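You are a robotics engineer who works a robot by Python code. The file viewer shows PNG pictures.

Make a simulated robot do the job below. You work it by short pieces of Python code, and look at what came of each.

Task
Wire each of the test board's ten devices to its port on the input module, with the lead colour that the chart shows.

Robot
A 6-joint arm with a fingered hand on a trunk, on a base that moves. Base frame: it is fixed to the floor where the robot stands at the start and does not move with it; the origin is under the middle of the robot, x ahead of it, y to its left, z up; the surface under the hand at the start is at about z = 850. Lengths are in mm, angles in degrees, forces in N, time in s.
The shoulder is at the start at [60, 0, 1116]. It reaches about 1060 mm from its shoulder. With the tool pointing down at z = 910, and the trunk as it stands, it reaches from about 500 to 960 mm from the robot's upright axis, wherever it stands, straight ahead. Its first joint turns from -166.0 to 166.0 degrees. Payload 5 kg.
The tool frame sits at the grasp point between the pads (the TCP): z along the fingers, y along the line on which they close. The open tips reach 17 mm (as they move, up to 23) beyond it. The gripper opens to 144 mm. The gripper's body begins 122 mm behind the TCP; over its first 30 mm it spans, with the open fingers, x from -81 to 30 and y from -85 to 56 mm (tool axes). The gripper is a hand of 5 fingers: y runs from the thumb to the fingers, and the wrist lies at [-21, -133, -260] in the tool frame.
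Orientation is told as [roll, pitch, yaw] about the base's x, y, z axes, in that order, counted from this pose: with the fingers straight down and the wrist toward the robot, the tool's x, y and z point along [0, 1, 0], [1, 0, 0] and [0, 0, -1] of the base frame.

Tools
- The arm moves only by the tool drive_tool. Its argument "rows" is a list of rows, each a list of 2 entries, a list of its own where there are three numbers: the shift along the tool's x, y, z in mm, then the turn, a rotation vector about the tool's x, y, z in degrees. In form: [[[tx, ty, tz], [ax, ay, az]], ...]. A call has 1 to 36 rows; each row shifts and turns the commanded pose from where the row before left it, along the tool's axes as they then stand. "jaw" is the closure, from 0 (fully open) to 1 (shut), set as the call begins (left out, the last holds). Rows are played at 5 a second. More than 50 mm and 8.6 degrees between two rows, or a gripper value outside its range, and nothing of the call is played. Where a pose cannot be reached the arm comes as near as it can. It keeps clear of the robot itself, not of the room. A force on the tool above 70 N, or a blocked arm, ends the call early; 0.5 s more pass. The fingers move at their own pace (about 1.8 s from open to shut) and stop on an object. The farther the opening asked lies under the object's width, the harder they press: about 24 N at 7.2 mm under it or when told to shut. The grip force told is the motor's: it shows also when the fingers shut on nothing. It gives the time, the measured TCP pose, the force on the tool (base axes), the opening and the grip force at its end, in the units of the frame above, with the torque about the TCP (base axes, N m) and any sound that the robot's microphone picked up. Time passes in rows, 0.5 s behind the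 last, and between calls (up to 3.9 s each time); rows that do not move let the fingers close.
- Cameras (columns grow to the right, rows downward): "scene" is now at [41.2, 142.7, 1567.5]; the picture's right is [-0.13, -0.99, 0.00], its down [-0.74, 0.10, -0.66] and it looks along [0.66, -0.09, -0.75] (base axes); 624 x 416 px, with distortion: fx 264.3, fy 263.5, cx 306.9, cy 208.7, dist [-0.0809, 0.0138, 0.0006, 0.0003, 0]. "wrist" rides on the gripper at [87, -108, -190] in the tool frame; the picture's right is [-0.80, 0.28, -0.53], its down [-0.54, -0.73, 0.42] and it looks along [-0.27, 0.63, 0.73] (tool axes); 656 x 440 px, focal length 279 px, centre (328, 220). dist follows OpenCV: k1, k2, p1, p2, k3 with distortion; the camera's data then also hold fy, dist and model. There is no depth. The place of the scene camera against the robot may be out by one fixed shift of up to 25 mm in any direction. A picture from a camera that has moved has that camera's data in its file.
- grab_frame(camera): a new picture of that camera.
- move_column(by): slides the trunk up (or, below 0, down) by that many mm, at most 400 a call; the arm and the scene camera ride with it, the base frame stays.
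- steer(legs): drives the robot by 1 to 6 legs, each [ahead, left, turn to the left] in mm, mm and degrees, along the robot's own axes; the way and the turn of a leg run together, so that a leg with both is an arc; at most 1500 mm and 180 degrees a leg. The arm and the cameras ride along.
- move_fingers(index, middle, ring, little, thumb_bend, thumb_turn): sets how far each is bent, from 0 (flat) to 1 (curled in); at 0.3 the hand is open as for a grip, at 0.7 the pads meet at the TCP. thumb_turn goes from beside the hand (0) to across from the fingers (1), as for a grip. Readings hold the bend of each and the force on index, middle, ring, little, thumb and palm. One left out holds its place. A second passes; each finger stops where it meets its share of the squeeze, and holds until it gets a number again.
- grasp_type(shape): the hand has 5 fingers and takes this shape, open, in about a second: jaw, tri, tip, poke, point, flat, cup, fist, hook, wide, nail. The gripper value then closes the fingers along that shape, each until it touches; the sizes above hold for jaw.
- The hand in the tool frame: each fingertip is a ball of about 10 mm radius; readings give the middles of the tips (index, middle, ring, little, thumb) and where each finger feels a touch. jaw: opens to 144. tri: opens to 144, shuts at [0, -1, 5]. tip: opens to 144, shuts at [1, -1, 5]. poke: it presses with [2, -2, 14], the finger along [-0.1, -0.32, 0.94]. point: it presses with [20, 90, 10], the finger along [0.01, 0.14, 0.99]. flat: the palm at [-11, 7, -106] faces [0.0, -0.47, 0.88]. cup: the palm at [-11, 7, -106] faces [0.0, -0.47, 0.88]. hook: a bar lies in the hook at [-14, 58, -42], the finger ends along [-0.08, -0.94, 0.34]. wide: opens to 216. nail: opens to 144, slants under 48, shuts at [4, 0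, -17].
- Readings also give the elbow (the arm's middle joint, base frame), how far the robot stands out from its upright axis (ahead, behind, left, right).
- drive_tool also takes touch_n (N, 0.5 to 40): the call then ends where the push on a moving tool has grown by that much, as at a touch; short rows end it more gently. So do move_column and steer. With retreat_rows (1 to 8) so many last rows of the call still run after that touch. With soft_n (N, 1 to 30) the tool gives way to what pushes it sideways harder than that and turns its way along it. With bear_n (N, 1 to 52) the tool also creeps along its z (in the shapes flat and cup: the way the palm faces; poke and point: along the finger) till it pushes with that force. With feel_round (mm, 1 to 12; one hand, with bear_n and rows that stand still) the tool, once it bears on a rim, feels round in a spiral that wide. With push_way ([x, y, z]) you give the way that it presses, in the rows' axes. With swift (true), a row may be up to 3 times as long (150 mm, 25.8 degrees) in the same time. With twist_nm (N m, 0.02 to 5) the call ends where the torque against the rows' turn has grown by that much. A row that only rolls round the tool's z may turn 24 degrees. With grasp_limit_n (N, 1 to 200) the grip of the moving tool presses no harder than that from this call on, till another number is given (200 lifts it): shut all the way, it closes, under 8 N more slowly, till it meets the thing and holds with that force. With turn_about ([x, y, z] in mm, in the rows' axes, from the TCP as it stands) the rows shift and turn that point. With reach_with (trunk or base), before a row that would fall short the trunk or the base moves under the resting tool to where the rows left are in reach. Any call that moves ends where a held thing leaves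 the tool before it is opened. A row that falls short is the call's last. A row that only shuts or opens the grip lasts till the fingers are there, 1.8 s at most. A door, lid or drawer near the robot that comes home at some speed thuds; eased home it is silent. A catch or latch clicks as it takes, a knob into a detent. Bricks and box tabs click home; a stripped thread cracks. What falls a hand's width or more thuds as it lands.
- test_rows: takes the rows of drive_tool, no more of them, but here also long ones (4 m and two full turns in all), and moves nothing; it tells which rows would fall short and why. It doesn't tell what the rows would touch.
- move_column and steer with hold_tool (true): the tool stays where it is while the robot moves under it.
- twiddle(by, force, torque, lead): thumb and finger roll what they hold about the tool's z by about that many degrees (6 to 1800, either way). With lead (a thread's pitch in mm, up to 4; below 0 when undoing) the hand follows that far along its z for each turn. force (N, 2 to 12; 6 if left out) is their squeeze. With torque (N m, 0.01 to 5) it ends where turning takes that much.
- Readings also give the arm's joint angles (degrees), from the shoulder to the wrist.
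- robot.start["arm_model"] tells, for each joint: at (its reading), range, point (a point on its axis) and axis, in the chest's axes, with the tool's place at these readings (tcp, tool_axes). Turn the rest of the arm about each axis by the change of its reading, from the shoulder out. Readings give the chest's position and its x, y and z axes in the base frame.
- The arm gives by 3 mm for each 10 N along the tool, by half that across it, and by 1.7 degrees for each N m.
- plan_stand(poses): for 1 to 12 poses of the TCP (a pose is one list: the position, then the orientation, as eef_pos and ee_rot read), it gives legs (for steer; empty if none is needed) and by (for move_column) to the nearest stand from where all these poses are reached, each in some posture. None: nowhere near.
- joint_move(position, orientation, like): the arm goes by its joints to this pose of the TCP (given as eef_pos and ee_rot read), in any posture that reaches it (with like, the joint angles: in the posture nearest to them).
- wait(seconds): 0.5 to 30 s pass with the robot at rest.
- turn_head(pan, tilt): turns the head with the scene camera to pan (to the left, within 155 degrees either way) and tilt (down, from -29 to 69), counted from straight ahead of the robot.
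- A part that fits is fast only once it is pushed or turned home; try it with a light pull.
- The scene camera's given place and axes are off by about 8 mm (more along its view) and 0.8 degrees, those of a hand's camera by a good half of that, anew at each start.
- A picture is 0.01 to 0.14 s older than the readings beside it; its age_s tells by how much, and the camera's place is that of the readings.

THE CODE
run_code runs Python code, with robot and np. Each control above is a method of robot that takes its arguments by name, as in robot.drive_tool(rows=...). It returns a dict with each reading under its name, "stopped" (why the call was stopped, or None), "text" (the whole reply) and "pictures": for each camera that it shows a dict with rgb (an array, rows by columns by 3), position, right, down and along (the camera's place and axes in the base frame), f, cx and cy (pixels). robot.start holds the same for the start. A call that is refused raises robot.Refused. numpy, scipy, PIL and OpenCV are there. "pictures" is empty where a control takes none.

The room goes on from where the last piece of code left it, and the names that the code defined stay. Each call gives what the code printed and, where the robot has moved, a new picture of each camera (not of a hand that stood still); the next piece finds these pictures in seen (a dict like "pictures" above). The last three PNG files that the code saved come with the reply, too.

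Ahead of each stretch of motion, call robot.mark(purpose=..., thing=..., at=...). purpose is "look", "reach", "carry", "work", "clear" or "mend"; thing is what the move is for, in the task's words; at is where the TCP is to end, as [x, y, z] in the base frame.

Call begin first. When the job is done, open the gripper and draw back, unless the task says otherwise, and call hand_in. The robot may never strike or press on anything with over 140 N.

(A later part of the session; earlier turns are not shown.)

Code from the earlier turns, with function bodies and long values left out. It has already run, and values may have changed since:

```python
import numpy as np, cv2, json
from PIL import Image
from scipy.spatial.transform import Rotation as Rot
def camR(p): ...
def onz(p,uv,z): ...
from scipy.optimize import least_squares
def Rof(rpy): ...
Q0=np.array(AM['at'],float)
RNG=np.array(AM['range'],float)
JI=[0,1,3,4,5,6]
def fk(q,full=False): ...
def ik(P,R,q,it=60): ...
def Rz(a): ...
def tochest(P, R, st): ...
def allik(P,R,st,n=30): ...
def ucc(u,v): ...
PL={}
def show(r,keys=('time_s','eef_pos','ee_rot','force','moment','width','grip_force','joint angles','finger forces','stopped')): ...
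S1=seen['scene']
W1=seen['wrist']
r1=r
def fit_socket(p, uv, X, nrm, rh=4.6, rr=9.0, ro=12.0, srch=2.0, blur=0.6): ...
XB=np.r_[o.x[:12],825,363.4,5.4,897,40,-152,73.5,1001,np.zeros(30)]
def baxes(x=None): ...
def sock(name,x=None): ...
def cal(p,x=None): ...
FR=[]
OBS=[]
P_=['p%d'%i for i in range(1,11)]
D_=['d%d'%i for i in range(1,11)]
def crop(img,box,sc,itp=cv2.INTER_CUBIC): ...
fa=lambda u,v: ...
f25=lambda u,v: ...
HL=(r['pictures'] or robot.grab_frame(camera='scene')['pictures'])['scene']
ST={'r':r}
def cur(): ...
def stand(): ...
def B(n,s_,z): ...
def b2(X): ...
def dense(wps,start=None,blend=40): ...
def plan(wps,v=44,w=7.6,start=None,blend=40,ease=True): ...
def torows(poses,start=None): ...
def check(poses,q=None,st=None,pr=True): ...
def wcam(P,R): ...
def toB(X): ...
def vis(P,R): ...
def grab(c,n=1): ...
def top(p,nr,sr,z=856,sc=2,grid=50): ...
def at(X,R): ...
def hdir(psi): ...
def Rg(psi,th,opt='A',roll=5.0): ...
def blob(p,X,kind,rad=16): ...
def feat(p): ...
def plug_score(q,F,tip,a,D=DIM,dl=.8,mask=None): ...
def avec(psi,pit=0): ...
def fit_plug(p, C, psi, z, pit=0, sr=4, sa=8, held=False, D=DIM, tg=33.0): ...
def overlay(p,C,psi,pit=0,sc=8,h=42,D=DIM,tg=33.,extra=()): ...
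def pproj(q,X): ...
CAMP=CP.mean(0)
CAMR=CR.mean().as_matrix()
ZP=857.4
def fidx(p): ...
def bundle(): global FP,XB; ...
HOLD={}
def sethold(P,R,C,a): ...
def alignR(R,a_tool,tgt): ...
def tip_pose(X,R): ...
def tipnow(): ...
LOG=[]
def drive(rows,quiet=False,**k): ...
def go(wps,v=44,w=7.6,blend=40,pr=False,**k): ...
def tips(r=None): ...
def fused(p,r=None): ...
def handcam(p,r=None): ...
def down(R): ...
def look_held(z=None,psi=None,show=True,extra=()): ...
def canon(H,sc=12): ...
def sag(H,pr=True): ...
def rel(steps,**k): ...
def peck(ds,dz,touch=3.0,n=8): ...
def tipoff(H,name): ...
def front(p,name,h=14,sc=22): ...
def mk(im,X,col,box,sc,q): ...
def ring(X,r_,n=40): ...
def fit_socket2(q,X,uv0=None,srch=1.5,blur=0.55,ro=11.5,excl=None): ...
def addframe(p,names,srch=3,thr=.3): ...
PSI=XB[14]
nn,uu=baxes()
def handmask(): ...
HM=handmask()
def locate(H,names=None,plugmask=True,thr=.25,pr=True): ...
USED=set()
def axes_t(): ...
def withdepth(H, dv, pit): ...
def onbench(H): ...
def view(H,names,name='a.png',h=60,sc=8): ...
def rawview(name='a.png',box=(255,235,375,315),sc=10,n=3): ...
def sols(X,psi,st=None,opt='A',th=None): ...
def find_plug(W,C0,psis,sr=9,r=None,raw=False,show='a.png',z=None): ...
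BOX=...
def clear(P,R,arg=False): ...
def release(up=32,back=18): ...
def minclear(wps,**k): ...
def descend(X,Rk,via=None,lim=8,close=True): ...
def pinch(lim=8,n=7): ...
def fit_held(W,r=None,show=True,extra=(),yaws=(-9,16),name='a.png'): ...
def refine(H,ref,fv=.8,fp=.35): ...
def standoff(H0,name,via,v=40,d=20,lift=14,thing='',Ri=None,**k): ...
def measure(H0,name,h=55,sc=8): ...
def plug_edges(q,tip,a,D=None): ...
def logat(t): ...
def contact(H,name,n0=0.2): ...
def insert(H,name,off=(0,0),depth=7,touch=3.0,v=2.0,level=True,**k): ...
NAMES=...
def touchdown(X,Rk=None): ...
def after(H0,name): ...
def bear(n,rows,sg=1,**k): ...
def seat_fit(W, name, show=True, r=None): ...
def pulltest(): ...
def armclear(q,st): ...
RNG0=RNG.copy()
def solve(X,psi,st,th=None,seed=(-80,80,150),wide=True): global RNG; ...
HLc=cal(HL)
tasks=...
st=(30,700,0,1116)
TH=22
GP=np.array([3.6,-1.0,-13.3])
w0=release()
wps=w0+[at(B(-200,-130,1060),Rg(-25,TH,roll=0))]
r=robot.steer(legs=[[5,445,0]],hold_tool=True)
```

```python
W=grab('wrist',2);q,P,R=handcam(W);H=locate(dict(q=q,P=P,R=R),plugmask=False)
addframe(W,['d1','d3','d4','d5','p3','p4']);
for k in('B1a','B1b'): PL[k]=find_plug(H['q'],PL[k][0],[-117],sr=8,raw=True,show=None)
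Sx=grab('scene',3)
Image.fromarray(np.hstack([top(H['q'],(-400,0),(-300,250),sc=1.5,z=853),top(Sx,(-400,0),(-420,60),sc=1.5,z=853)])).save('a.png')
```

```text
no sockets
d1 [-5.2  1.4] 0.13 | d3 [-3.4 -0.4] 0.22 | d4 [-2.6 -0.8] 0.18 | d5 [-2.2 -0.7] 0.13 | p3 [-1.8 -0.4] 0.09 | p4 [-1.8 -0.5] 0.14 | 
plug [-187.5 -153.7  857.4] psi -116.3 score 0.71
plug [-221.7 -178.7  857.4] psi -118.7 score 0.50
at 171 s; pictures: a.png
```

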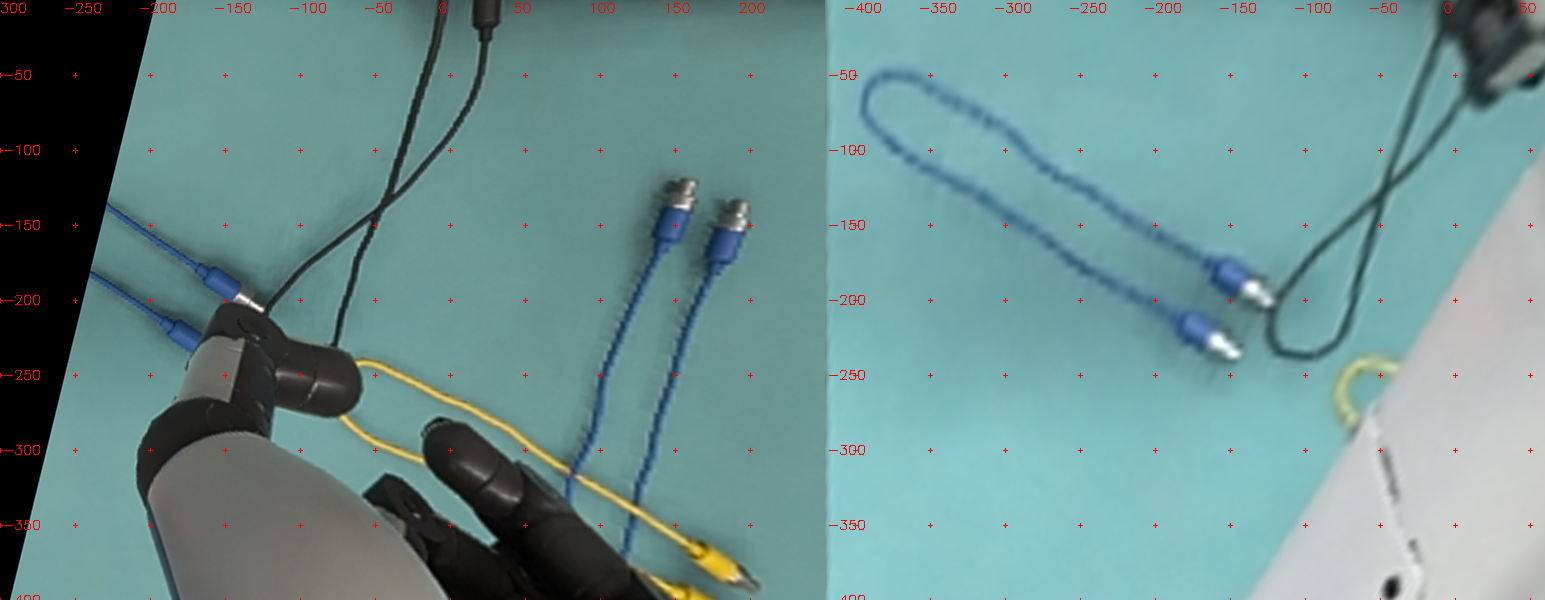

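```python
k=fidx(W);OBS[:]=[o for o in OBS if o[0]!=k];FR.pop()
STOBS=[];XB0=XB.copy()
def detect(q,names=None,srch=6,dmax=650,ex=None,thr=.25):
    ob=[]
    for nm in names or [n for n in P_+D_ if n not in USED]:
        X=sock(nm);v=X-q['position'];d=np.linalg.norm(v)
        if v@q['along']<20 or d>dmax or v@nn/d<.11: continue
        f=fit_socket2(q,X,srch=max(1.5,srch*279/d),excl=ex)
        if f is not None and f[1]<thr and np.linalg.norm(f[0]-pproj(q,X)[0])<srch*1.4*279/d+.5: ob.append((nm,f[0]))
    return ob
def reboard(qs=(),reset=False,srch=6):
    # refit the board's x, y, yaw (and a small height) for this stand from all frames taken here
    global nn,uu,PSI,XPR
    if reset: STOBS.clear();XPR=XB.copy()
    for q in qs:
        qc=cal(q);ob=detect(qc,srch=srch,ex=HM if 'dist' not in q else None,dmax=650 if 'dist' not in q else 1300);print('seen',[n for n,_ in ob])
        if ob: qq={a:qc[a] for a in('f','cx','cy','fy','dist','position') if a in qc};qq['_R']=camR(qc);STOBS.append((qq,ob))
    old={k_:(b2(v[0]),v[1]-PSI) for k_,v in PL.items()}
    def res(y):
        x=XPR.copy();x[12:15]+=y[:3];r=[y[:2]/5,[y[2]/.3]]
        for i,(q,ob) in enumerate(STOBS):
            fp=y[3+6*i:9+6*i];q2=dict(q);q2['position']=q['position']+fp[:3];q2['_R']=Rot.from_rotvec(np.radians(fp[3:])).as_matrix()@q['_R']
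            r+=[(pproj(q2,np.array([sock(n,x) for n,_ in ob]))-np.array([u for _,u in ob])).ravel()/.3,fp[:3]/(.7 if 'dist' not in q else 2),fp[3:]/.1]
        return np.concatenate(r)
    o=least_squares(res,np.zeros(3+6*len(STOBS)),loss='soft_l1');XB[12:15]=XPR[12:15]+o.x[:3];PSI=XB[14];nn,uu=baxes()
    for k_,(b,a) in old.items(): PL[k_]=(B(*b),a+PSI)
    print('board shift',np.round(o.x[:3],2).tolist(),'cost %.1f of %d'%(o.cost,len(o.fun)),'frames',np.round(o.x[3:].reshape(-1,6)[:,:3],1).tolist())
reboard([q,Sx],reset=True)
```

```text
seen ['p2', 'p3', 'p4', 'p5', 'p6', 'p7', 'p8', 'd1', 'd3', 'd4', 'd5', 'd6', 'd7']
seen ['p7', 'd1', 'd6']
board shift [1.91, 1.22, -0.1] cost 15.3 of 47 frames [[-0.1, -0.1, -0.3], [0.7, 0.4, 1.1]]
at 171 s; pictures: none, as the robot has not moved
```

```python
def pathcheck(wps,**k):
    ps=plan(wps,**k);o=check(ps);st=stand();c=[min(clear(*p),armclear(x[0],st)) for p,x in zip(ps,o)];print('clear',np.round(c).astype(int).tolist());return min(c)
def side(psi): return hdir(psi+90)   # the thumb's side
X,psi=PL['B1b'];Rk=Rg(psi+3,TH,roll=0);away=-side(psi)
wps=[at(X+away*45+[0,0,120],Rg(-85,TH,roll=0)),at(X+away*20+[0,0,50],Rk),at(X+away*6+[0,0,26],Rk)]
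assert pathcheck(wps,blend=20)>5
robot.mark(purpose='reach',thing='blue lead, first plug',at=at(X,Rk)[0].tolist())
r=go(wps,blend=20)
W=grab('wrist',2);PL['B1b']=find_plug(W,X,[psi],sr=6);PL['B1a']=find_plug(W,PL['B1a'][0],[psi],sr=6,show=None);print(clear(*cur(),arg=True),r['joint angles'])
```

```text
n 14 end q [14.0, 59.0, 60.0, -53.0, 130.0, 159.0] max err 0.0 min sv 0.2 max dq 6.2 qmin [4.0, 17.0, 60.0, -69.0, 82.0, 121.0] qmax [14.0, 59.0, 103.0, -52.0, 130.0, 160.0]
clear [169, 169, 168, 168, 167, 168, 169, 171, 152, 121, 92, 66, 40, 22]
t 174.8 rot [21.8, -0.1, 154.5] F [-0.1, 0.3, -0.3] Fm None M [0.0, 0.0, 0.01] w 27.8 g 0.0 ff [0.0, 0.0] stop  []
plug [-225.8 -173.9  857.4] psi -116.2 score 0.52
plug [-190.2 -150.5  857.4] psi -117.6 score 0.55
(23.4, (np.int64(4), np.int64(24))) [13.7, 58.6, 0.0, 60.3, -52.3, 129.1, 159.5]
at 175 s; pictures: scene, wrist, a.png
```

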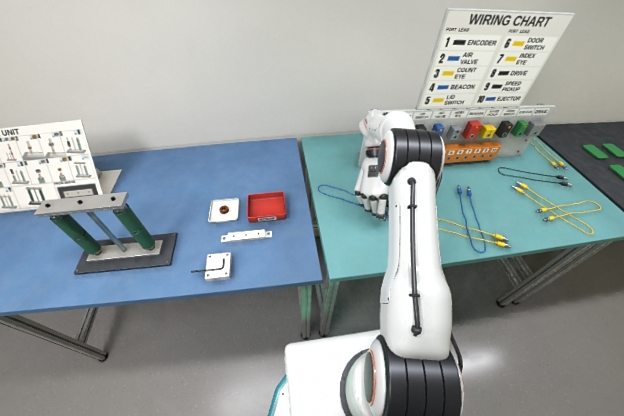

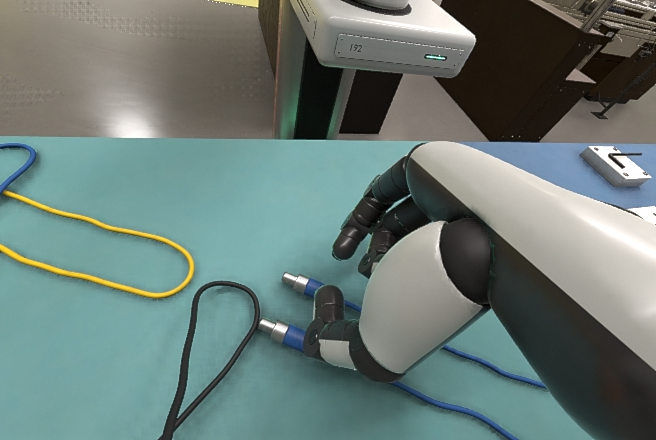

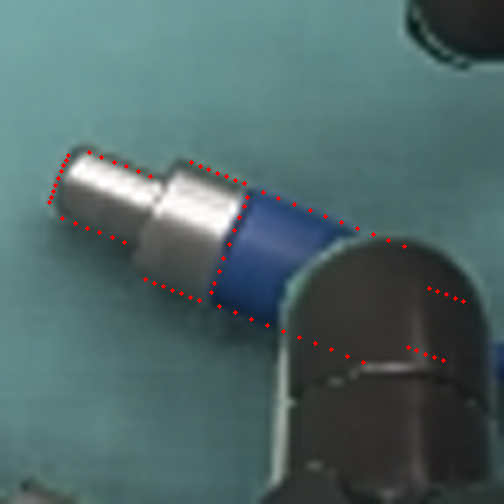

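```python
def sweep(X,psi,sgn,o=25,dpsi=0):
    # sgn +1: the twin lies on the thumb's side. The hand slides the plug to the other side on its way down
    Rk=Rg(psi,TH,roll=0);Re=Rg(psi+dpsi,TH,roll=0);aw=-side(psi)*sgn
    wps=[at(X+aw*3+[0,0,17],Rk),at(X+aw*4+[0,0,11],Rk),at(X+aw*(o*.55)+[0,0,9],Rk),at(X+aw*(o*.85)+[0,0,6],Re),at(X+aw*o+[0,0,4.5],Re)]
    c=min(min(clear(*p),armclear(x[0],stand())) for ps in [plan(wps,v=7,blend=4)] for p,x in zip(ps,check(ps,pr=False)));print('clear %.0f'%c);assert c>3
    r=go(wps,v=7,blend=4,touch_n=6);tips();return X+aw*(o-6)
X,psi=PL['B1b'];X2=sweep(X,psi,+1,dpsi=-2)
W=grab('wrist',2);C,ps_=find_plug(W,X2,[psi-12,psi-6,psi],sr=6);P,R=cur();print(R.T@(C-P))
```

```text
clear 15
t 176.8 rot [22.2, 0.3, 151.5] F [0.2, -0.4, 0.1] Fm None M [-0.03, 0.02, 0.02] w 27.8 g 0.0 ff [0.0, 0.1] stop  []
TCP [-248.6 -185.6  850.4] tipsB [-266.5 -202.   866.2] [-226.6 -175.4  868.3] touch [] B
plug [-238.7 -183.7  857.4] psi -121.0 score 0.58
[-1.  -9.3 -7.9]
at 177 s; pictures: scene, wrist, a.png
```

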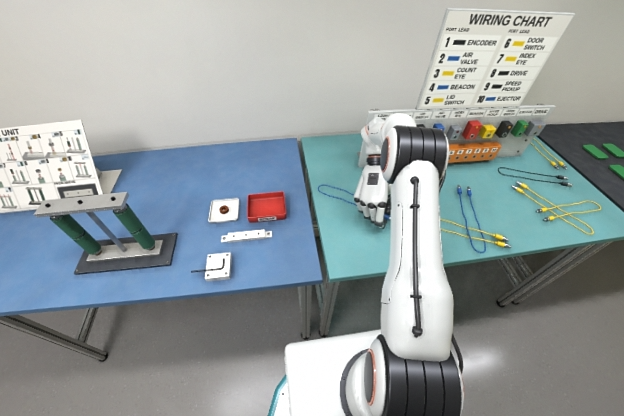

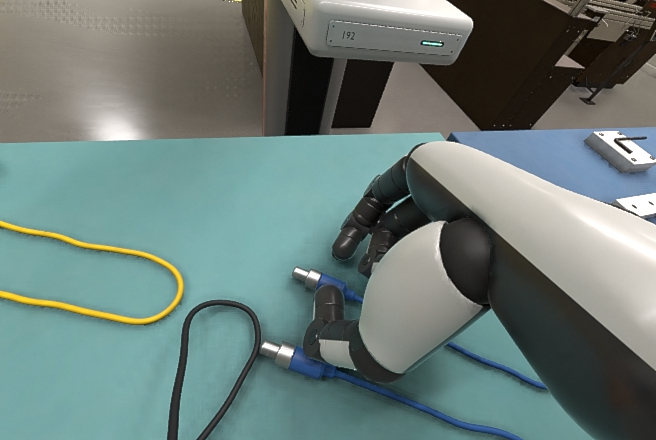

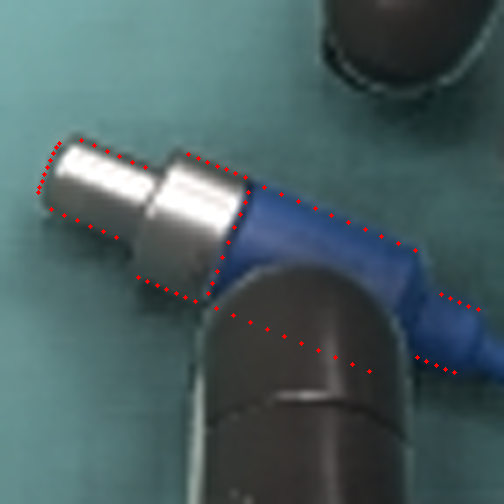

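```python
touchdown(C-side(ps_)*6.5+hdir(ps_)*.5,Rg(ps_-1.5,TH,roll=0));pinch(5,7)
def onbench(H,loc=True):
    if loc: H=locate(H)
    G=withdepth(H,ZP-(H['P']+H['R']@H['c'])[2],-np.degrees(np.arcsin((H['R']@H['a'])[2])));print('on bench: dv %.2f pit %.2f'%(G['dv'],G['pit']));return G
H0=onbench(fit_held(grab('wrist',2)));print(ST['r']['joint angles'])
```

```text
t 178.4 rot [22.0, 0.2, 147.6] F [-0.4, -0.2, 2.4] Fm None M [0.01, -0.03, -0.02] w 25.8 g 0.0 ff [1.2, 1.5] stop stopped in row 6: the force on the tool changed by as much as was aske []
TCP [-245.1 -185.9  845. ] tipsB [-260.8 -202.1  860.6] [-223.9 -174.2  862.9] touch [[-3.6, 15.9, -7.2], [-2.8, -16.4, -6.5]] B [-254.  -200.4  850.3] [-229.1 -179.9  850. ]
t 180.3 rot [22.0, 0.1, 147.6] F [-0.2, -0.7, 3.1] Fm [-0.04, -0.02, 2.37] M [-0.01, -0.04, 0.0] w 9.4 g 4.3 ff [4.0, 4.7] stop  []
TCP [-245.2 -185.6  843.9] tipsB [-255.  -194.7  861. ] [-228.4 -176.9  861.7] touch [[2.6, 4.7, -13.6], [0.6, -10.3, -13.0]] B [-247.3 -190.7  857.5] [-234.5 -182.8  856.2]
held: fwd -0.8 left 1.57 yaw 2.1 (tip left 2.78) score 0.49
no sockets
on bench: dv -0.46 pit -0.05
[15.2, 59.0, 0.0, 63.3, -45.7, 123.9, 167.7]
at 180 s; pictures: scene, wrist, a.png
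```

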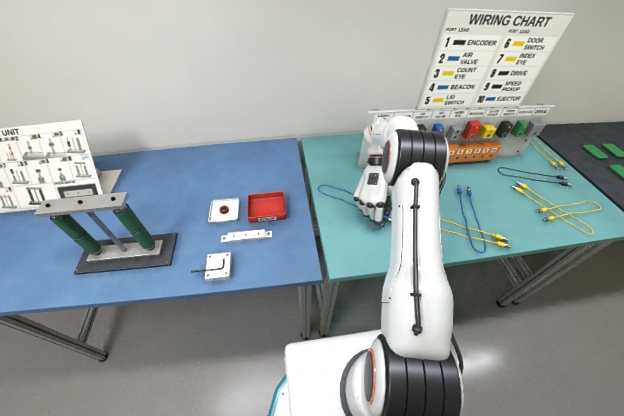

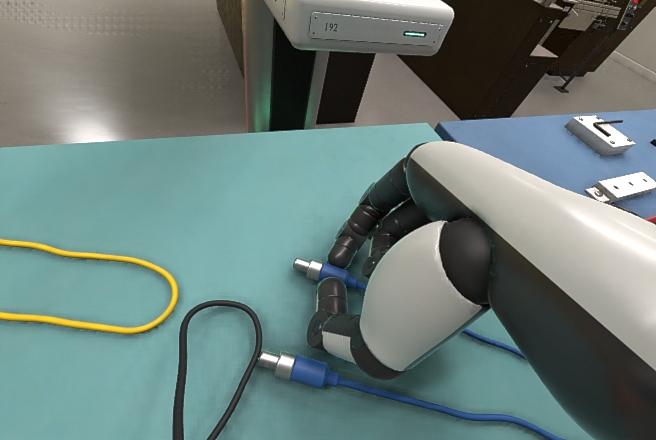

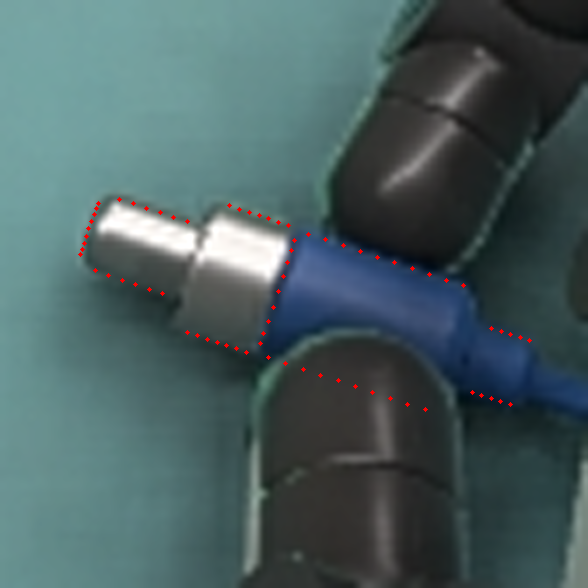

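```python
def Rins(H,roll=0): return alignR(Rg(PSI,TH,roll=roll),H['a'],nn)
P,R=cur()
H1=standoff(H0,'p2',[(B(-275,-150,925),Rg(-100,TH,roll=0)),(B(-260,-20,965),Rg(-35,TH,roll=8)),B(-130,45,930)],d=32,v=36,thing='blue lead, first plug to port 2',Ri=Rins(H0,18))
```

```text
clearance 28.2
n 21 end q [33.0, 48.0, 72.0, -26.0, 41.0, 70.0] max err 0.0002 min sv 0.23 max dq 17.4 qmin [11.0, 17.0, 64.0, -63.0, 34.0, 68.0] qmax [37.0, 57.0, 115.0, -23.0, 126.0, 165.0]
t 185.2 rot [21.2, 18.0, -87.2] F [-0.2, 0.0, -0.4] Fm None M [0.03, -0.02, 0.02] w 7.1 g 3.4 ff [4.1, 3.8] stop  []
TCP [-62.6  37.3 876.6] tipsB [-64.7  54.3 887.5] [-64.5  25.2 898.7] touch [[4.3, 5.2, -14.2], [3.3, -9.1, -14.8]] B [-64.1  46.8 889.1] [-64.7  33.2 893.7]
held: fwd -0.1 left 2.27 yaw 0.2 (tip left 2.41) score 0.55
located by ['p2', 'p3', 'p4'] shift [1.18, -1.62, -0.1] cost 2.6
dv -1.41 pit 1.12 tip [-29.7  -2.   -5.5]
at 186 s; pictures: scene, wrist, a.png
```

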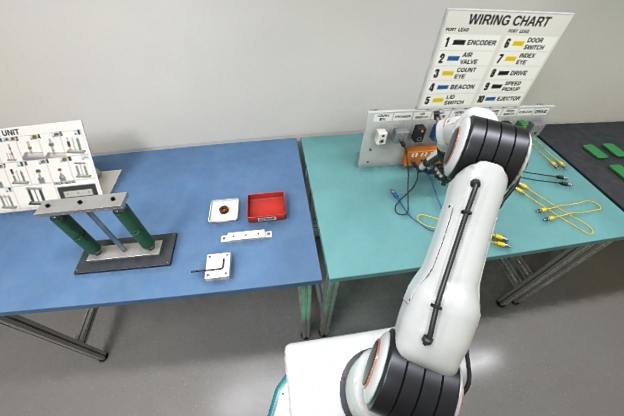

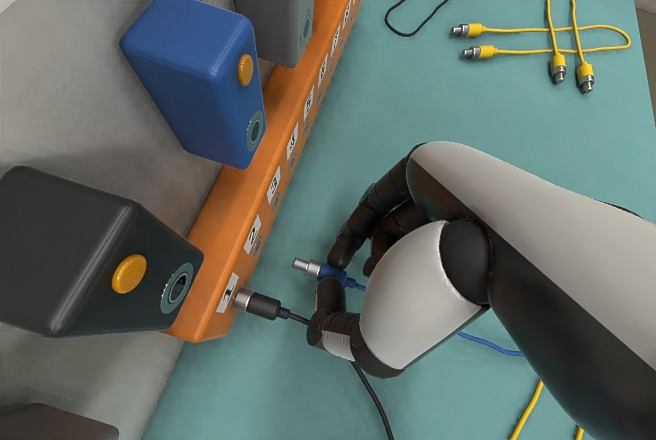

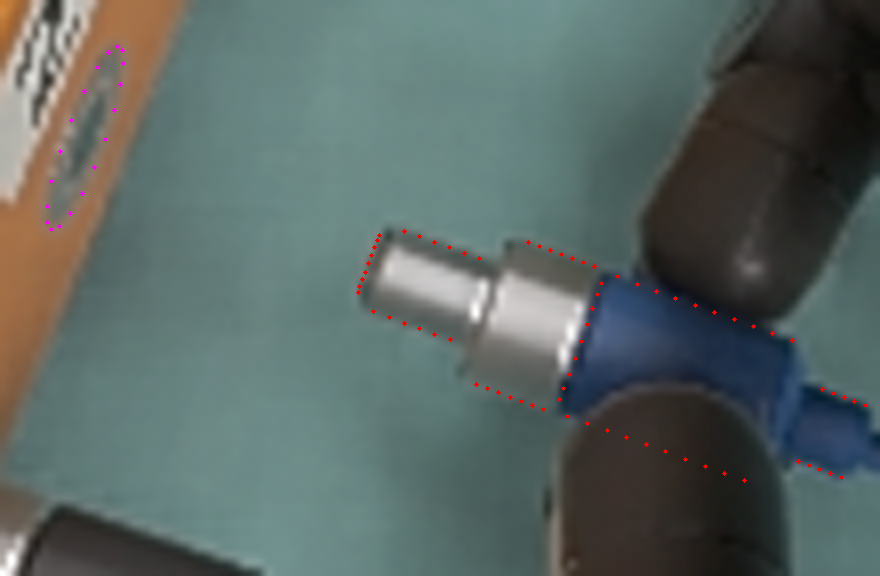

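```python
def locate(H,names=None,plugmask=True,thr=.28,pr=True):
    q=cal(H['q']);q['_R']=camR(q);ex=HM.copy().astype(np.uint8)
    if plugmask:
        P_e,_,_=plug_edges(q,H['P']+H['R']@(H['c']+33*H['a']),H['R']@H['a']);cv2.fillConvexPoly(ex,cv2.convexHull(np.round(pproj(q,P_e)).astype(np.int32)),1);ex=cv2.dilate(ex,np.ones((3,3),np.uint8))
    piv=H['P']+H['R']@GP
    def mv(x):
        M=Rot.from_rotvec(np.radians(x[3:])).as_matrix();return M,lambda p:piv+M@(p-piv)+x[:3]
    def cam(x):
        M,f=mv(x);q2=dict(q);q2['position']=f(q['position']);q2['_R']=M@q['_R'];q2['right'],q2['down'],q2['along']=q2['_R'].T;return q2
    x=np.zeros(6)
    for srch in(3.2,1.5):
        ob=detect(cam(x),names,srch=srch,dmax=400,ex=ex>0,thr=thr)
        if not ob: print('no sockets');return H
        X=np.array([sock(n) for n,_ in ob]);UV=np.array([u for _,u in ob]);dist=np.linalg.norm(X-q['position'],axis=1)
        res=lambda x:np.r_[((pproj(cam(x),X)-UV)/np.hypot(.22,.2*279/dist)[:,None]).ravel(),x[:3]/[1.1,1.1,.7],x[3:]/.13]
        o=least_squares(res,x,loss='soft_l1');x=o.x
    M,f=mv(x);G=dict(H);G['P']=f(H['P']);G['R']=M@H['R'];q2={k:v for k,v in H['q'].items() if k[0]!='_'};q2['position']=G['P']+G['R']@CAMP;q2['right'],q2['down'],q2['along']=(G['R']@CAMR).T;G['q']=q2
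    if pr: print('located by',[n for n,_ in ob],'shift',np.round([x[:3]@nn,x[:3]@uu,x[2]],2).tolist(),'cost %.1f'%o.cost)
    G['shift']=x[:3];return G
H1=refine(locate(fit_held(H1['W'],H1['r'],show=False)),H0);print(tipoff(H1,'p2'))
```

```text
held: fwd -0.1 left 2.27 yaw 0.2 (tip left 2.41) score 0.55
located by ['p2', 'p3', 'p4', 'p6', 'd4'] shift [1.16, -1.77, 0.19] cost 1.8
[-29.7  -2.2  -5.2]
at 186 s; pictures: none, as the robot has not moved
```

```python
def plug_in(H1,H0,name,off=(0,0)):
    t=insert(H1,name,off=off,touch=2.2,depth=6);t=t+[H1.get('shift',np.zeros(3))@nn,0,0]
    W=grab('wrist',1);x=seat_fit(W,name);dep=x[0]+H1.get('shift',np.zeros(3))@nn;print('depth by reading %.1f by picture %.1f'%(t[0],dep))
    if t[0]<2.6 or dep<2.4: print('NOT IN');return False
    return press(name)
def press(name):
    r=bear(4,6,grasp_limit_n=24,jaw=1.0)
    if min(r['finger forces'][0],r['finger forces'][4])<12: tips();print('WEAK GRIP');seat_fit(grab('wrist',1),name);return False
    r=bear(20,6);snap=r.get('heard');x=seat_fit(grab('wrist',1),name);tips()
    if not snap or 'snap' not in str(snap): print('NO SNAP');return False
    pulltest();x=seat_fit(grab('wrist',1),name);USED.add(name);return True
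print(plug_in(H1,H0,'p2'))
```

```text
t 189.0 rot [20.9, 18.1, -85.5] F [0.2, 0.3, -0.2] Fm None M [-0.03, -0.02, -0.02] w 6.5 g 2.9 ff [2.9, 2.9] stop stopped in row 11: the force on the tool changed by as much as was ask []
tip now [0.  2.6 2.3]
seat: depth -2.0 nose-left 0.2 shift 0.7 score 0.50
depth by reading 1.2 by picture -0.9
NOT IN
False
at 189 s; pictures: scene, wrist, a.png
```

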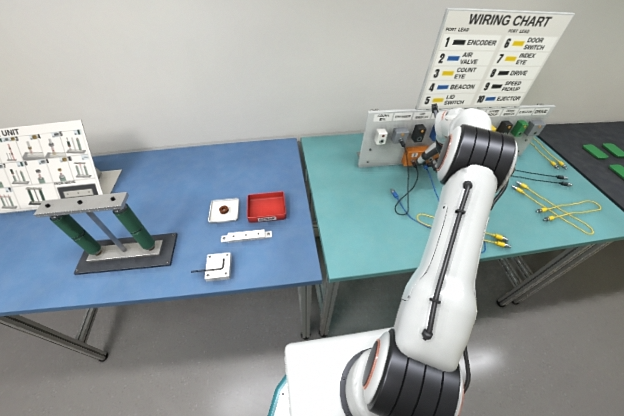

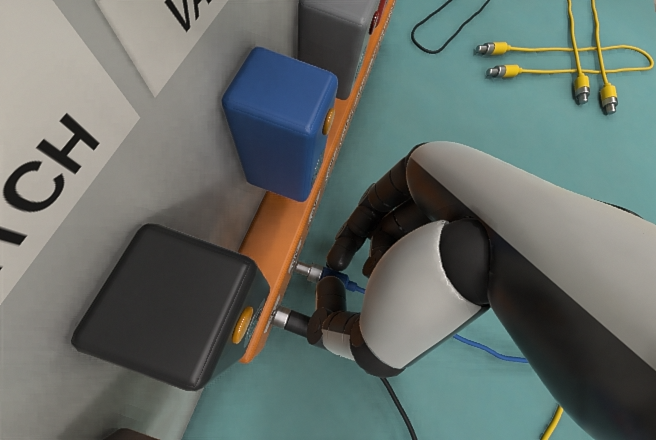

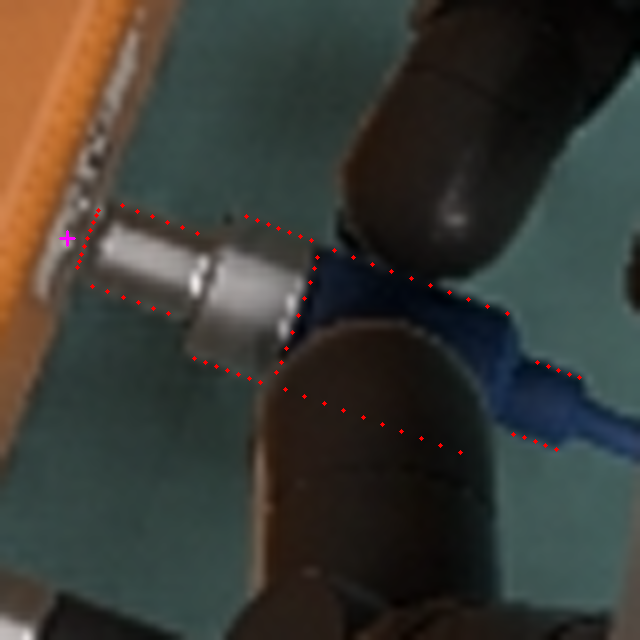

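```python
def endpose(r0,rows):
    P,R=np.array(r0['eef_pos']),Rof(r0['ee_rot'])
    for t,a in rows: P=P+R@np.array(t);R=R@Rot.from_rotvec(np.radians(a)).as_matrix()
    return P,R
def fkw(r):
    p,R=fk(np.array(r['joint angles']));A=np.array(r['chest axes']).T;return np.array(r['chest position'])+A@p
for r0,rows,k,r in LOG[-26:]:
    P,R=endpose(r0,rows);e=np.array(r['eef_pos'])-P;d=P-np.array(r0['eef_pos']);e2=fkw(r)-fkw(r0)-d
    print(r['time_s'],'asked',np.array([d@nn,d@uu,d[2]]),'err',np.array([e@nn,e@uu,e[2]]),'errFK',np.array([e2@nn,e2@uu,e2[2]]),'eef-fk',np.array(r['eef_pos'])-fkw(r),'chestz',r['chest position'][2],'stop' if r['stopped'] else '','bear' if 'bear_n' in k else '')
H2=refine(locate(fit_held(grab('wrist',3),show=False)),H0);print(H2['dv'],H2['pit'],tipoff(H2,'p2'))
```

```text
118.3 asked [0. 0. 0.] err [ 0.3 -0.4 -0.1] errFK [ 0.5 -0.7  0.2] eef-fk [-0.9 -0.2 -0.8] chestz 1116.6  
121.9 asked [-26.  323.1  -0.3] err [-1.7  2.1  0.8] errFK [-4.   0.4 -1. ] eef-fk [ 1.6 -1.7  1. ] chestz 1115.3  
123.2 asked [  8.5  -2.8 -33.8] err [-2.9 -0.3 -2.1] errFK [-0.7 -0.3 -0.2] eef-fk [-0.6 -1.8 -0.9] chestz 1115.4  
124.5 asked [  2.    0.2 -10. ] err [-0.4 -1.   8.9] errFK [-0.6 -0.1  7.8] eef-fk [-0.4 -0.9  0.1] chestz 1115.3 stop 
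126.8 asked [0. 0. 0.] err [ 0.4 -0.7 -1.6] errFK [-0.4 -0.  -0.9] eef-fk [ 0.2 -0.2 -0.6] chestz 1115.4  bear
131.6 asked [ -12.1 -399.8  142.9] err [ 3.3  1.3 -0.3] errFK [ 2.1  2.4 -0.5] eef-fk [ 1.3  1.  -0.3] chestz 1116.2  
135.2 asked [24.3 -1.2  2.7] err [-1.9 -0.8  0.4] errFK [-1.7 -1.4 -0.1] eef-fk [1.2 0.3 0.1] chestz 1116.2 stop 
137.7 asked [ -59.1   -5.6 -137.6] err [ 0.9 -1.2 -0.5] errFK [ 1.9 -0.   0.7] eef-fk [-0.   1.4 -1.1] chestz 1116.2  
139.8 asked [0. 0. 0.] err [ 0.  -0.1 -0.1] errFK [-0.5  0.3 -0.2] eef-fk [ 0.5  1.9 -1. ] chestz 1116.2  
142.3 asked [ 1.6 -5.5 -2.3] err [-0.3  0.9  0.5] errFK [-0.4  0.8  0.6] eef-fk [ 0.6  1.8 -1.1] chestz 1116.1  
144.0 asked [ 2.2 -0.9 -9.5] err [-0.4 -0.4  3.3] errFK [-0.3 -0.6  4.2] eef-fk [ 0.5  1.6 -2. ] chestz 1116.1 stop 
146.1 asked [0. 0. 0.] err [-0.5 -0.8  0.1] errFK [-0.4 -0.3 -0.9] eef-fk [ 0.4  2.  -1. ] chestz 1116.2  bear
148.4 asked [ 23.4  15.6 142.9] err [2.3 1.6 0.6] errFK [ 1.5 -0.4  0.1] eef-fk [ 1.4  0.1 -0.4] chestz 1116.2  
152.3 asked [29.  -1.8  0.3] err [-2.8 -1.5 -1.4] errFK [-2.3 -0.7 -0.9] eef-fk [ 0.8  0.8 -0.9] chestz 1116.2 stop 
153.8 asked [0. 0. 0.] err [ 1.   2.4 -0.1] errFK [ 1.   2.3 -1.6] eef-fk [0.7 0.8 0.6] chestz 1116.1  bear
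155.3 asked [0. 0. 0.] err [ 3.3 -0.8  0.2] errFK [ 4.1 -0.7 -0.7] eef-fk [-0.1  0.8  1.5] chestz 1115.1  bear
156.8 asked [0.  0.7 0. ] err [ 6.5 -2.   0.5] errFK [ 5.6 -0.7  0.9] eef-fk [0.7 2.1 1.1] chestz 1115.1  bear
157.8 asked [0. 0. 0.] err [-3.1  0.2 -1.7] errFK [-2.2 -1.7  1.2] eef-fk [-0.1  0.1 -1.9] chestz 1116.5  bear
159.9 asked [0. 0. 0.] err [-0.3 -0.1 -0.2] errFK [-0.1 -0.8 -1.8] eef-fk [-0.2 -0.5 -0.3] chestz 1115.3  
161.6 asked [-178.9  -50.3   60.8] err [0.1 2.7 3. ] errFK [1.1 1.7 2.7] eef-fk [-1.1 -1.7 -0. ] chestz 1115.2  
174.8 asked [ -29.2  -48.9 -179.3] err [-1.8 -0.1 -1.4] errFK [-0.3 -2.9 -3.2] eef-fk [ 0.1 -1.4  1. ] chestz 1114.6  
176.8 asked [-18.7  -5.  -20.1] err [0.3 0.6 2.2] errFK [1.1 1.9 1.9] eef-fk [-0.8 -0.2  1.2] chestz 1114.6  
178.4 asked [ 2.6 -0.9 -9.4] err [0.9 0.5 4. ] errFK [-0.5 -0.   5.1] eef-fk [ 0.6 -0.6  0.1] chestz 1114.7 stop 
180.3 asked [0. 0. 0.] err [-0.1  0.3 -1.1] errFK [-0.4  0.3 -1.8] eef-fk [ 0.9 -0.5  0.8] chestz 1114.7  bear
185.2 asked [182.7 223.8  38.2] err [ 0.  -0.9 -5.5] errFK [ 0.8 -1.1 -4.3] eef-fk [ 0.1 -0.8 -0.4] chestz 1115.1  
189.0 asked [35.6  3.1  5.5] err [-4.5  0.7  2.9] errFK [-4.5  1.7  2.6] eef-fk [ 0.1  0.2 -0.1] chestz 1115.1 stop 
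held: fwd 0.7 left 4.83 yaw 0.5 (tip left 5.15) score 0.52
no sockets
-5.063179323722273 0.9229281644497803 [ 1.   0.6 -0.3]
at 189 s; pictures: none, as the robot has not moved
```

```python
robot.mark(purpose='mend',thing='blue lead, first plug',at=(cur()[0]-nn*14).tolist())
r=rel([(-4,0,0)]*4+[(-2,0,0)]);tips()
H2=measure(H0,'p2',h=50,sc=9)
Image.fromarray(np.hstack([crop(H_['W']['rgb'],(280,245,365,305),6) for H_ in(H0,H1,H2)])).save('b.png')
```

```text
t 191.1 rot [20.9, 18.1, -85.5] F [0.0, -0.6, 0.2] Fm None M [0.02, -0.03, 0.01] w 6.4 g 3.1 ff [2.9, 2.9] stop  []
TCP [-48.   41.3 884.9] tipsB [-48.9  57.4 896.2] [-50.6  30.2 906.3] touch [[0.7, 5.2, -7.6], [-0.4, -8.8, -8.2]] B [-50.1  48.5 890.3] [-51.2  35.2 894.8]
held: fwd -2.3 left 4.82 yaw 0.1 (tip left 4.86) score 0.48
no sockets
dv -5.06 pit 1.22 tip [-18.7   1.5   0.2]
at 191 s; pictures: scene, wrist, a.png, b.png
```

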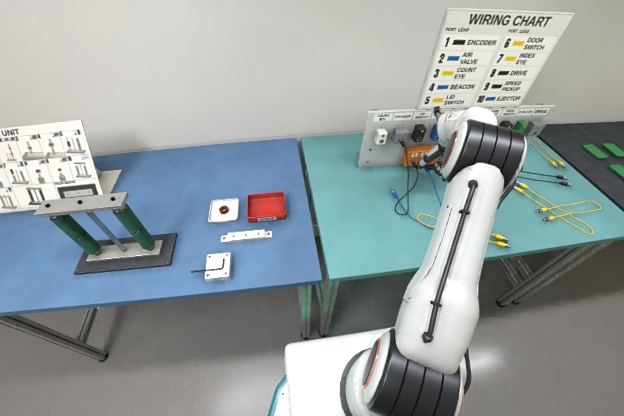

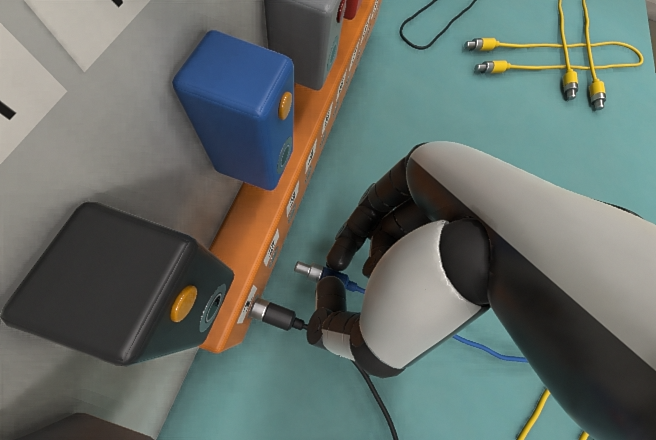

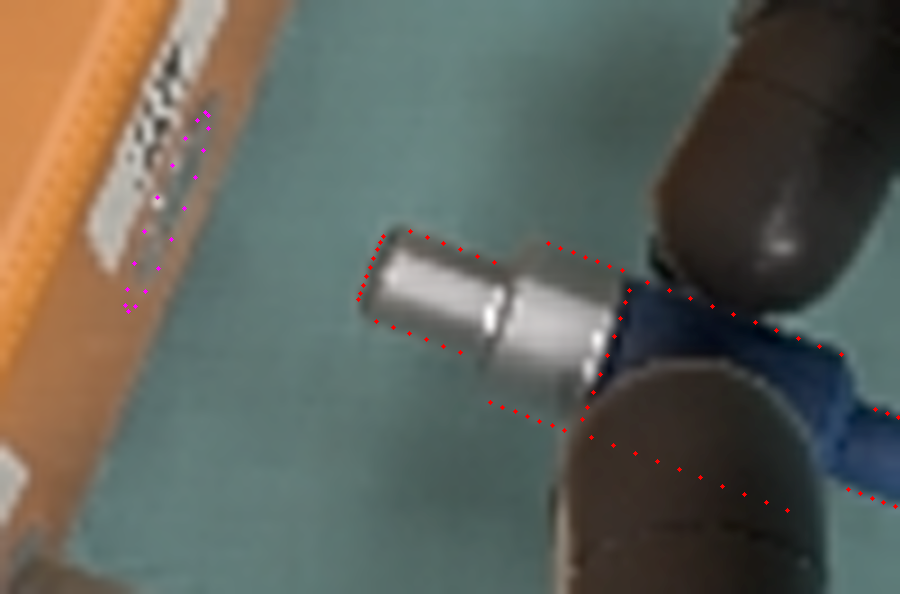

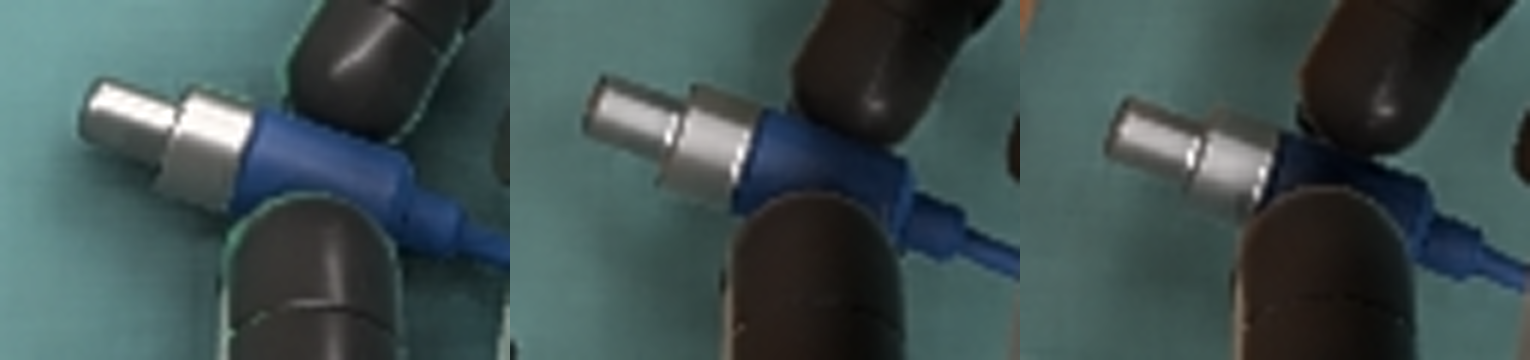

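```python
def detect(q,names=None,srch=6,dmax=650,ex=None,thr=.25):
    ob=[]
    for nm in names or [n for n in P_+D_ if n not in USED]:
        X=sock(nm);v=X-q['position'];d=np.linalg.norm(v)
        if v@q['along']<20 or d>dmax or v@nn/d<.07: continue
        f=fit_socket2(q,X,srch=max(1.5,srch*279/d),excl=ex,ro=11.5 if v@nn/d>.15 else 13)
        if f is not None and f[1]<thr and np.linalg.norm(f[0]-pproj(q,X)[0])<srch*1.4*279/d+.5: ob.append((nm,f[0]))
    return ob
reboard([handcam(H1['W'],H1['r'])[0]],srch=3.5)
H2=withdepth(locate(fit_held(H2['W'],H2['r'],show=False),thr=.4),-5.4,1.0);print(tipoff(H2,'p2'))
def creep(H,name,to=-4,off=(0,0)):
    HOLD['c'],HOLD['a']=H['c'],H['a'];st=(H['P'],H['R']);Ri=alignR(H['R'],H['a'],nn);S_=sock(name)+uu*off[0]+[0,0,off[1]];n0=(st[0]+st[1]@(H['c']+33*H['a'])-S_)@nn
    ps=plan([tip_pose(S_+nn*(n0+.45*(to-n0)),Ri),tip_pose(S_+nn*to,Ri)],v=4.5,w=2,start=st,blend=2,ease=False)
    robot.mark(purpose='work',thing='plug into '+NAMES[name],at=tip_pose(S_+nn*12,Ri)[0].tolist())
    drive(torows(ps,st),quiet=True);return ps[-1]
E=creep(H2,'p2');H3=withdepth(fit_held(grab('wrist',2),show=False),-5.4,1.0);print('by readings',tipoff(H3,'p2'),'prev shift',H2.get('shift'));view(H3,['p2'],h=45,sc=10)
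```

```text
seen ['p2', 'p3', 'p4']
board shift [1.3, 0.37, -0.14] cost 16.8 of 59 frames [[-0.4, -0.7, -0.4], [0.6, 0.1, 1.1], [0.3, 0.7, -0.1]]
held: fwd -2.3 left 4.82 yaw 0.1 (tip left 4.86) score 0.48
located by ['p3'] shift [-0.51, -1.54, -0.16] cost 0.9
[-18.5  -0.8  -0.5]
held: fwd -2.4 left 4.81 yaw 0.1 (tip left 4.85) score 0.52
by readings [-6.1  0.4 -1.8] prev shift [-0.6  1.5 -0.2]
at 193 s; pictures: scene, wrist, a.png
```

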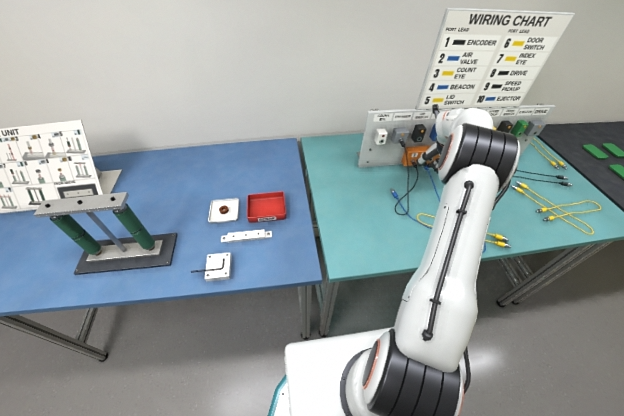

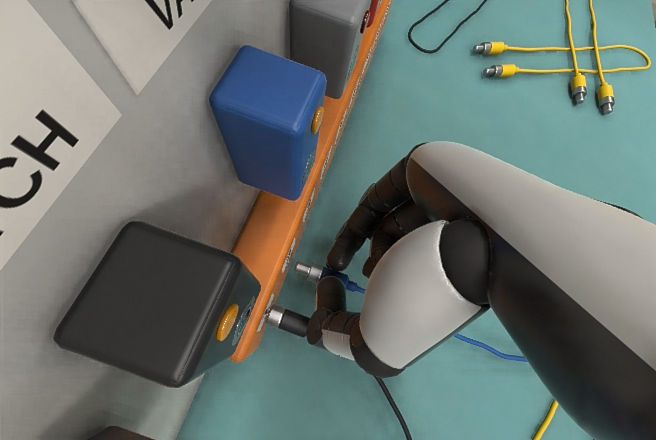

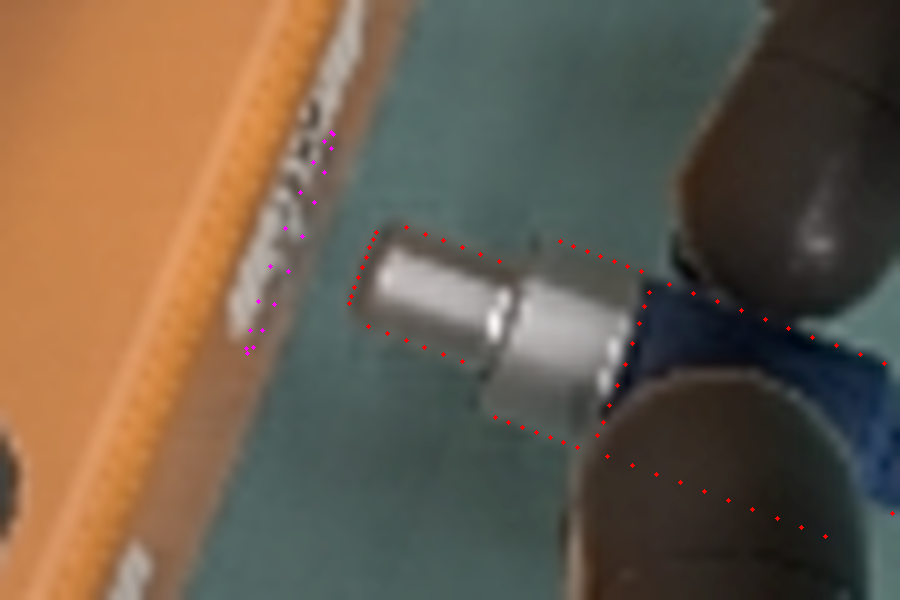

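```python
r=rel([(1.5,.6,1.1),(1.5,0,0)]+[(1.1,0,0)]*9,touch_n=1.8);print(b2(tipnow())-b2(sock('p2')));tips()
x=seat_fit(grab('wrist',1),'p2')
```

```text
t 195.5 rot [20.9, 18.1, -85.5] F [0.1, -0.7, 0.0] Fm None M [0.0, 0.03, 0.0] w 6.4 g 3.1 ff [3.2, 3.3] stop stopped in row 11: the force on the tool changed by as much as was ask []
[ 3.1  0.7 -0.2]
TCP [-25.9  40.9 886.3] tipsB [-26.9  57.1 897.6] [-29.4  30.8 908.5] touch [[1.4, 4.9, -8.3], [0.3, -9.0, -7.7]] B [-27.7  48.1 892.6] [-28.3  34.6 896. ]
seat: depth 1.3 nose-left 2.1 shift 0.2 score 0.44
at 196 s; pictures: scene, wrist, a.png
```

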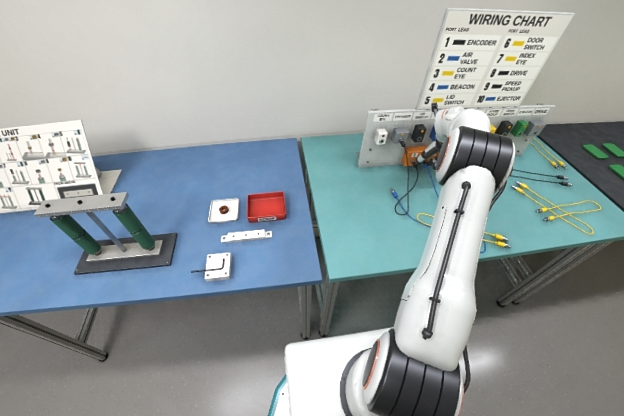

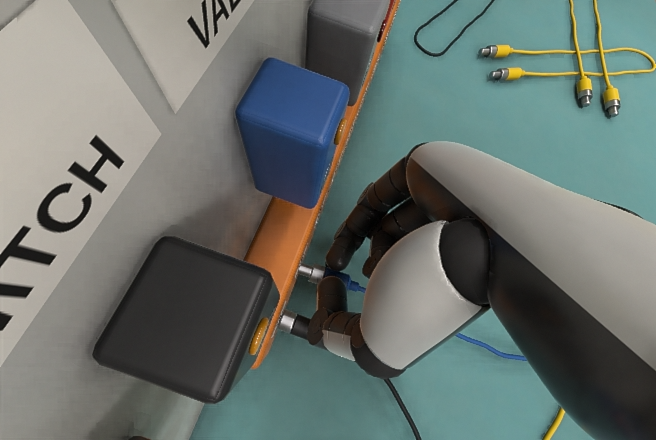

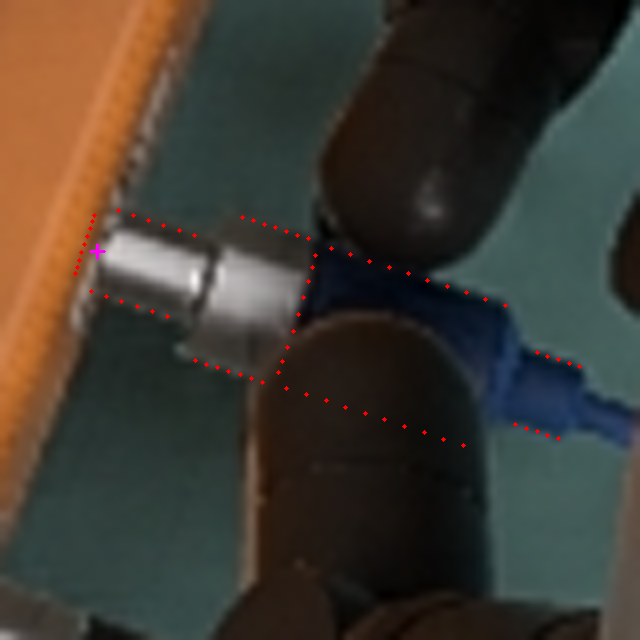

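```python
r=rel([(0,-1,-.3),(0,0,0),(0,0,0)]+[(1,0,0)]*5,touch_n=3.5,grasp_limit_n=12,jaw=1.0);print(b2(tipnow())-b2(sock('p2')));tips()
x=seat_fit(grab('wrist',1),'p2')
```

```text
t 197.3 rot [20.9, 18.1, -85.5] F [-0.7, 0.9, 0.5] Fm None M [-0.04, -0.04, 0.02] w 5.3 g 9.3 ff [9.1, 9.5] stop stopped in row 6: the force on the tool changed by as much as was aske []
[ 5.5 -0.  -1.2]
TCP [-23.5  40.1 885.3] tipsB [-24.5  56.3 896.6] [-27.   30.  907.5] touch [[-0.8, 4.6, -8.8], [-1.1, -8.7, -6.6]] B [-27.5  46.9 891.4] [-26.8  33.6 893.5]
seat: depth 3.0 nose-left -1.5 shift 0.7 score 0.42
at 198 s; pictures: scene, wrist, a.png
```

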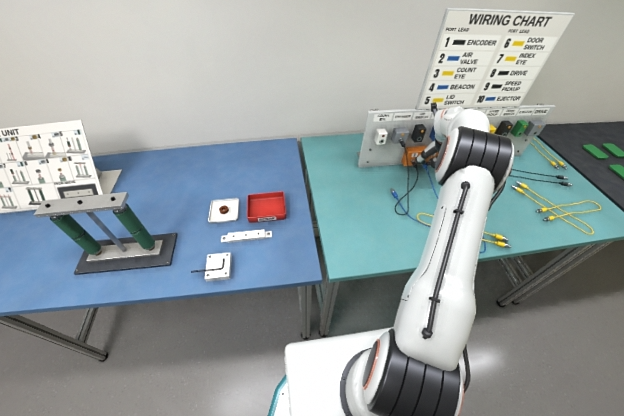

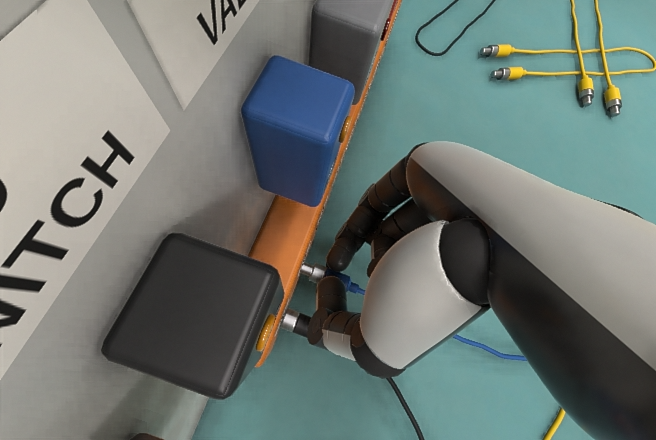

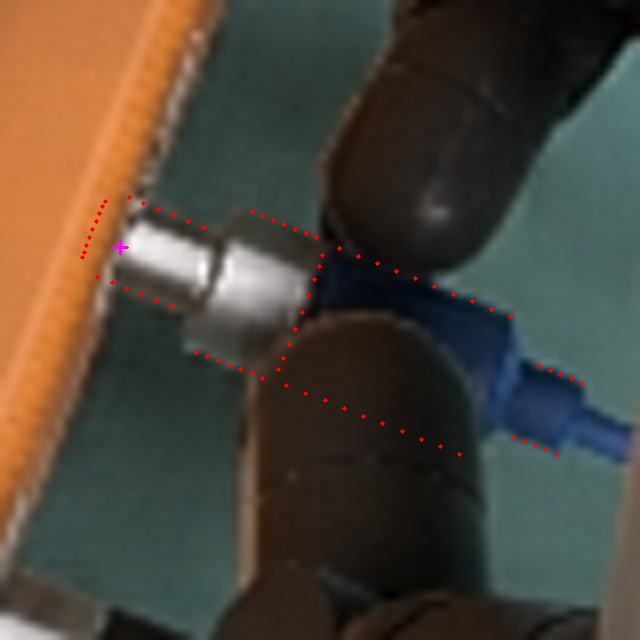

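```python
r=bear(4,4,grasp_limit_n=24,jaw=1.0);r=bear(8,4);print(b2(tipnow())-b2(sock('p2')));tips()
x=seat_fit(grab('wrist',1),'p2')
```

```text
t 198.8 rot [20.9, 18.1, -85.5] F [-1.7, 1.0, 0.8] Fm [-2.47, 0.04, 0.27] M [0.0, 0.01, 0.0] w 4.4 g 18.6 ff [21.4, 21.6] stop  []
t 200.4 rot [20.9, 17.9, -85.7] F [0.1, -2.5, 0.7] Fm [-3.14, -0.62, 0.15] M [0.0, 0.08, -0.03] w 3.7 g 24.2 ff [24.1, 23.3] stop  []
[9.7 1.2 0.2]
TCP [-19.3  41.3 886.7] tipsB [-16.9  57.9 899.3] [-23.   30.6 907.2] touch [[6.9, 5.6, -5.9], [-2.3, -7.7, -7.0]] B [-15.1  49.2 892.6] [-23.9  35.7 894.5]
seat: depth 4.6 nose-left 1.3 shift 0.3 score 0.38
at 201 s; pictures: scene, wrist, a.png
```

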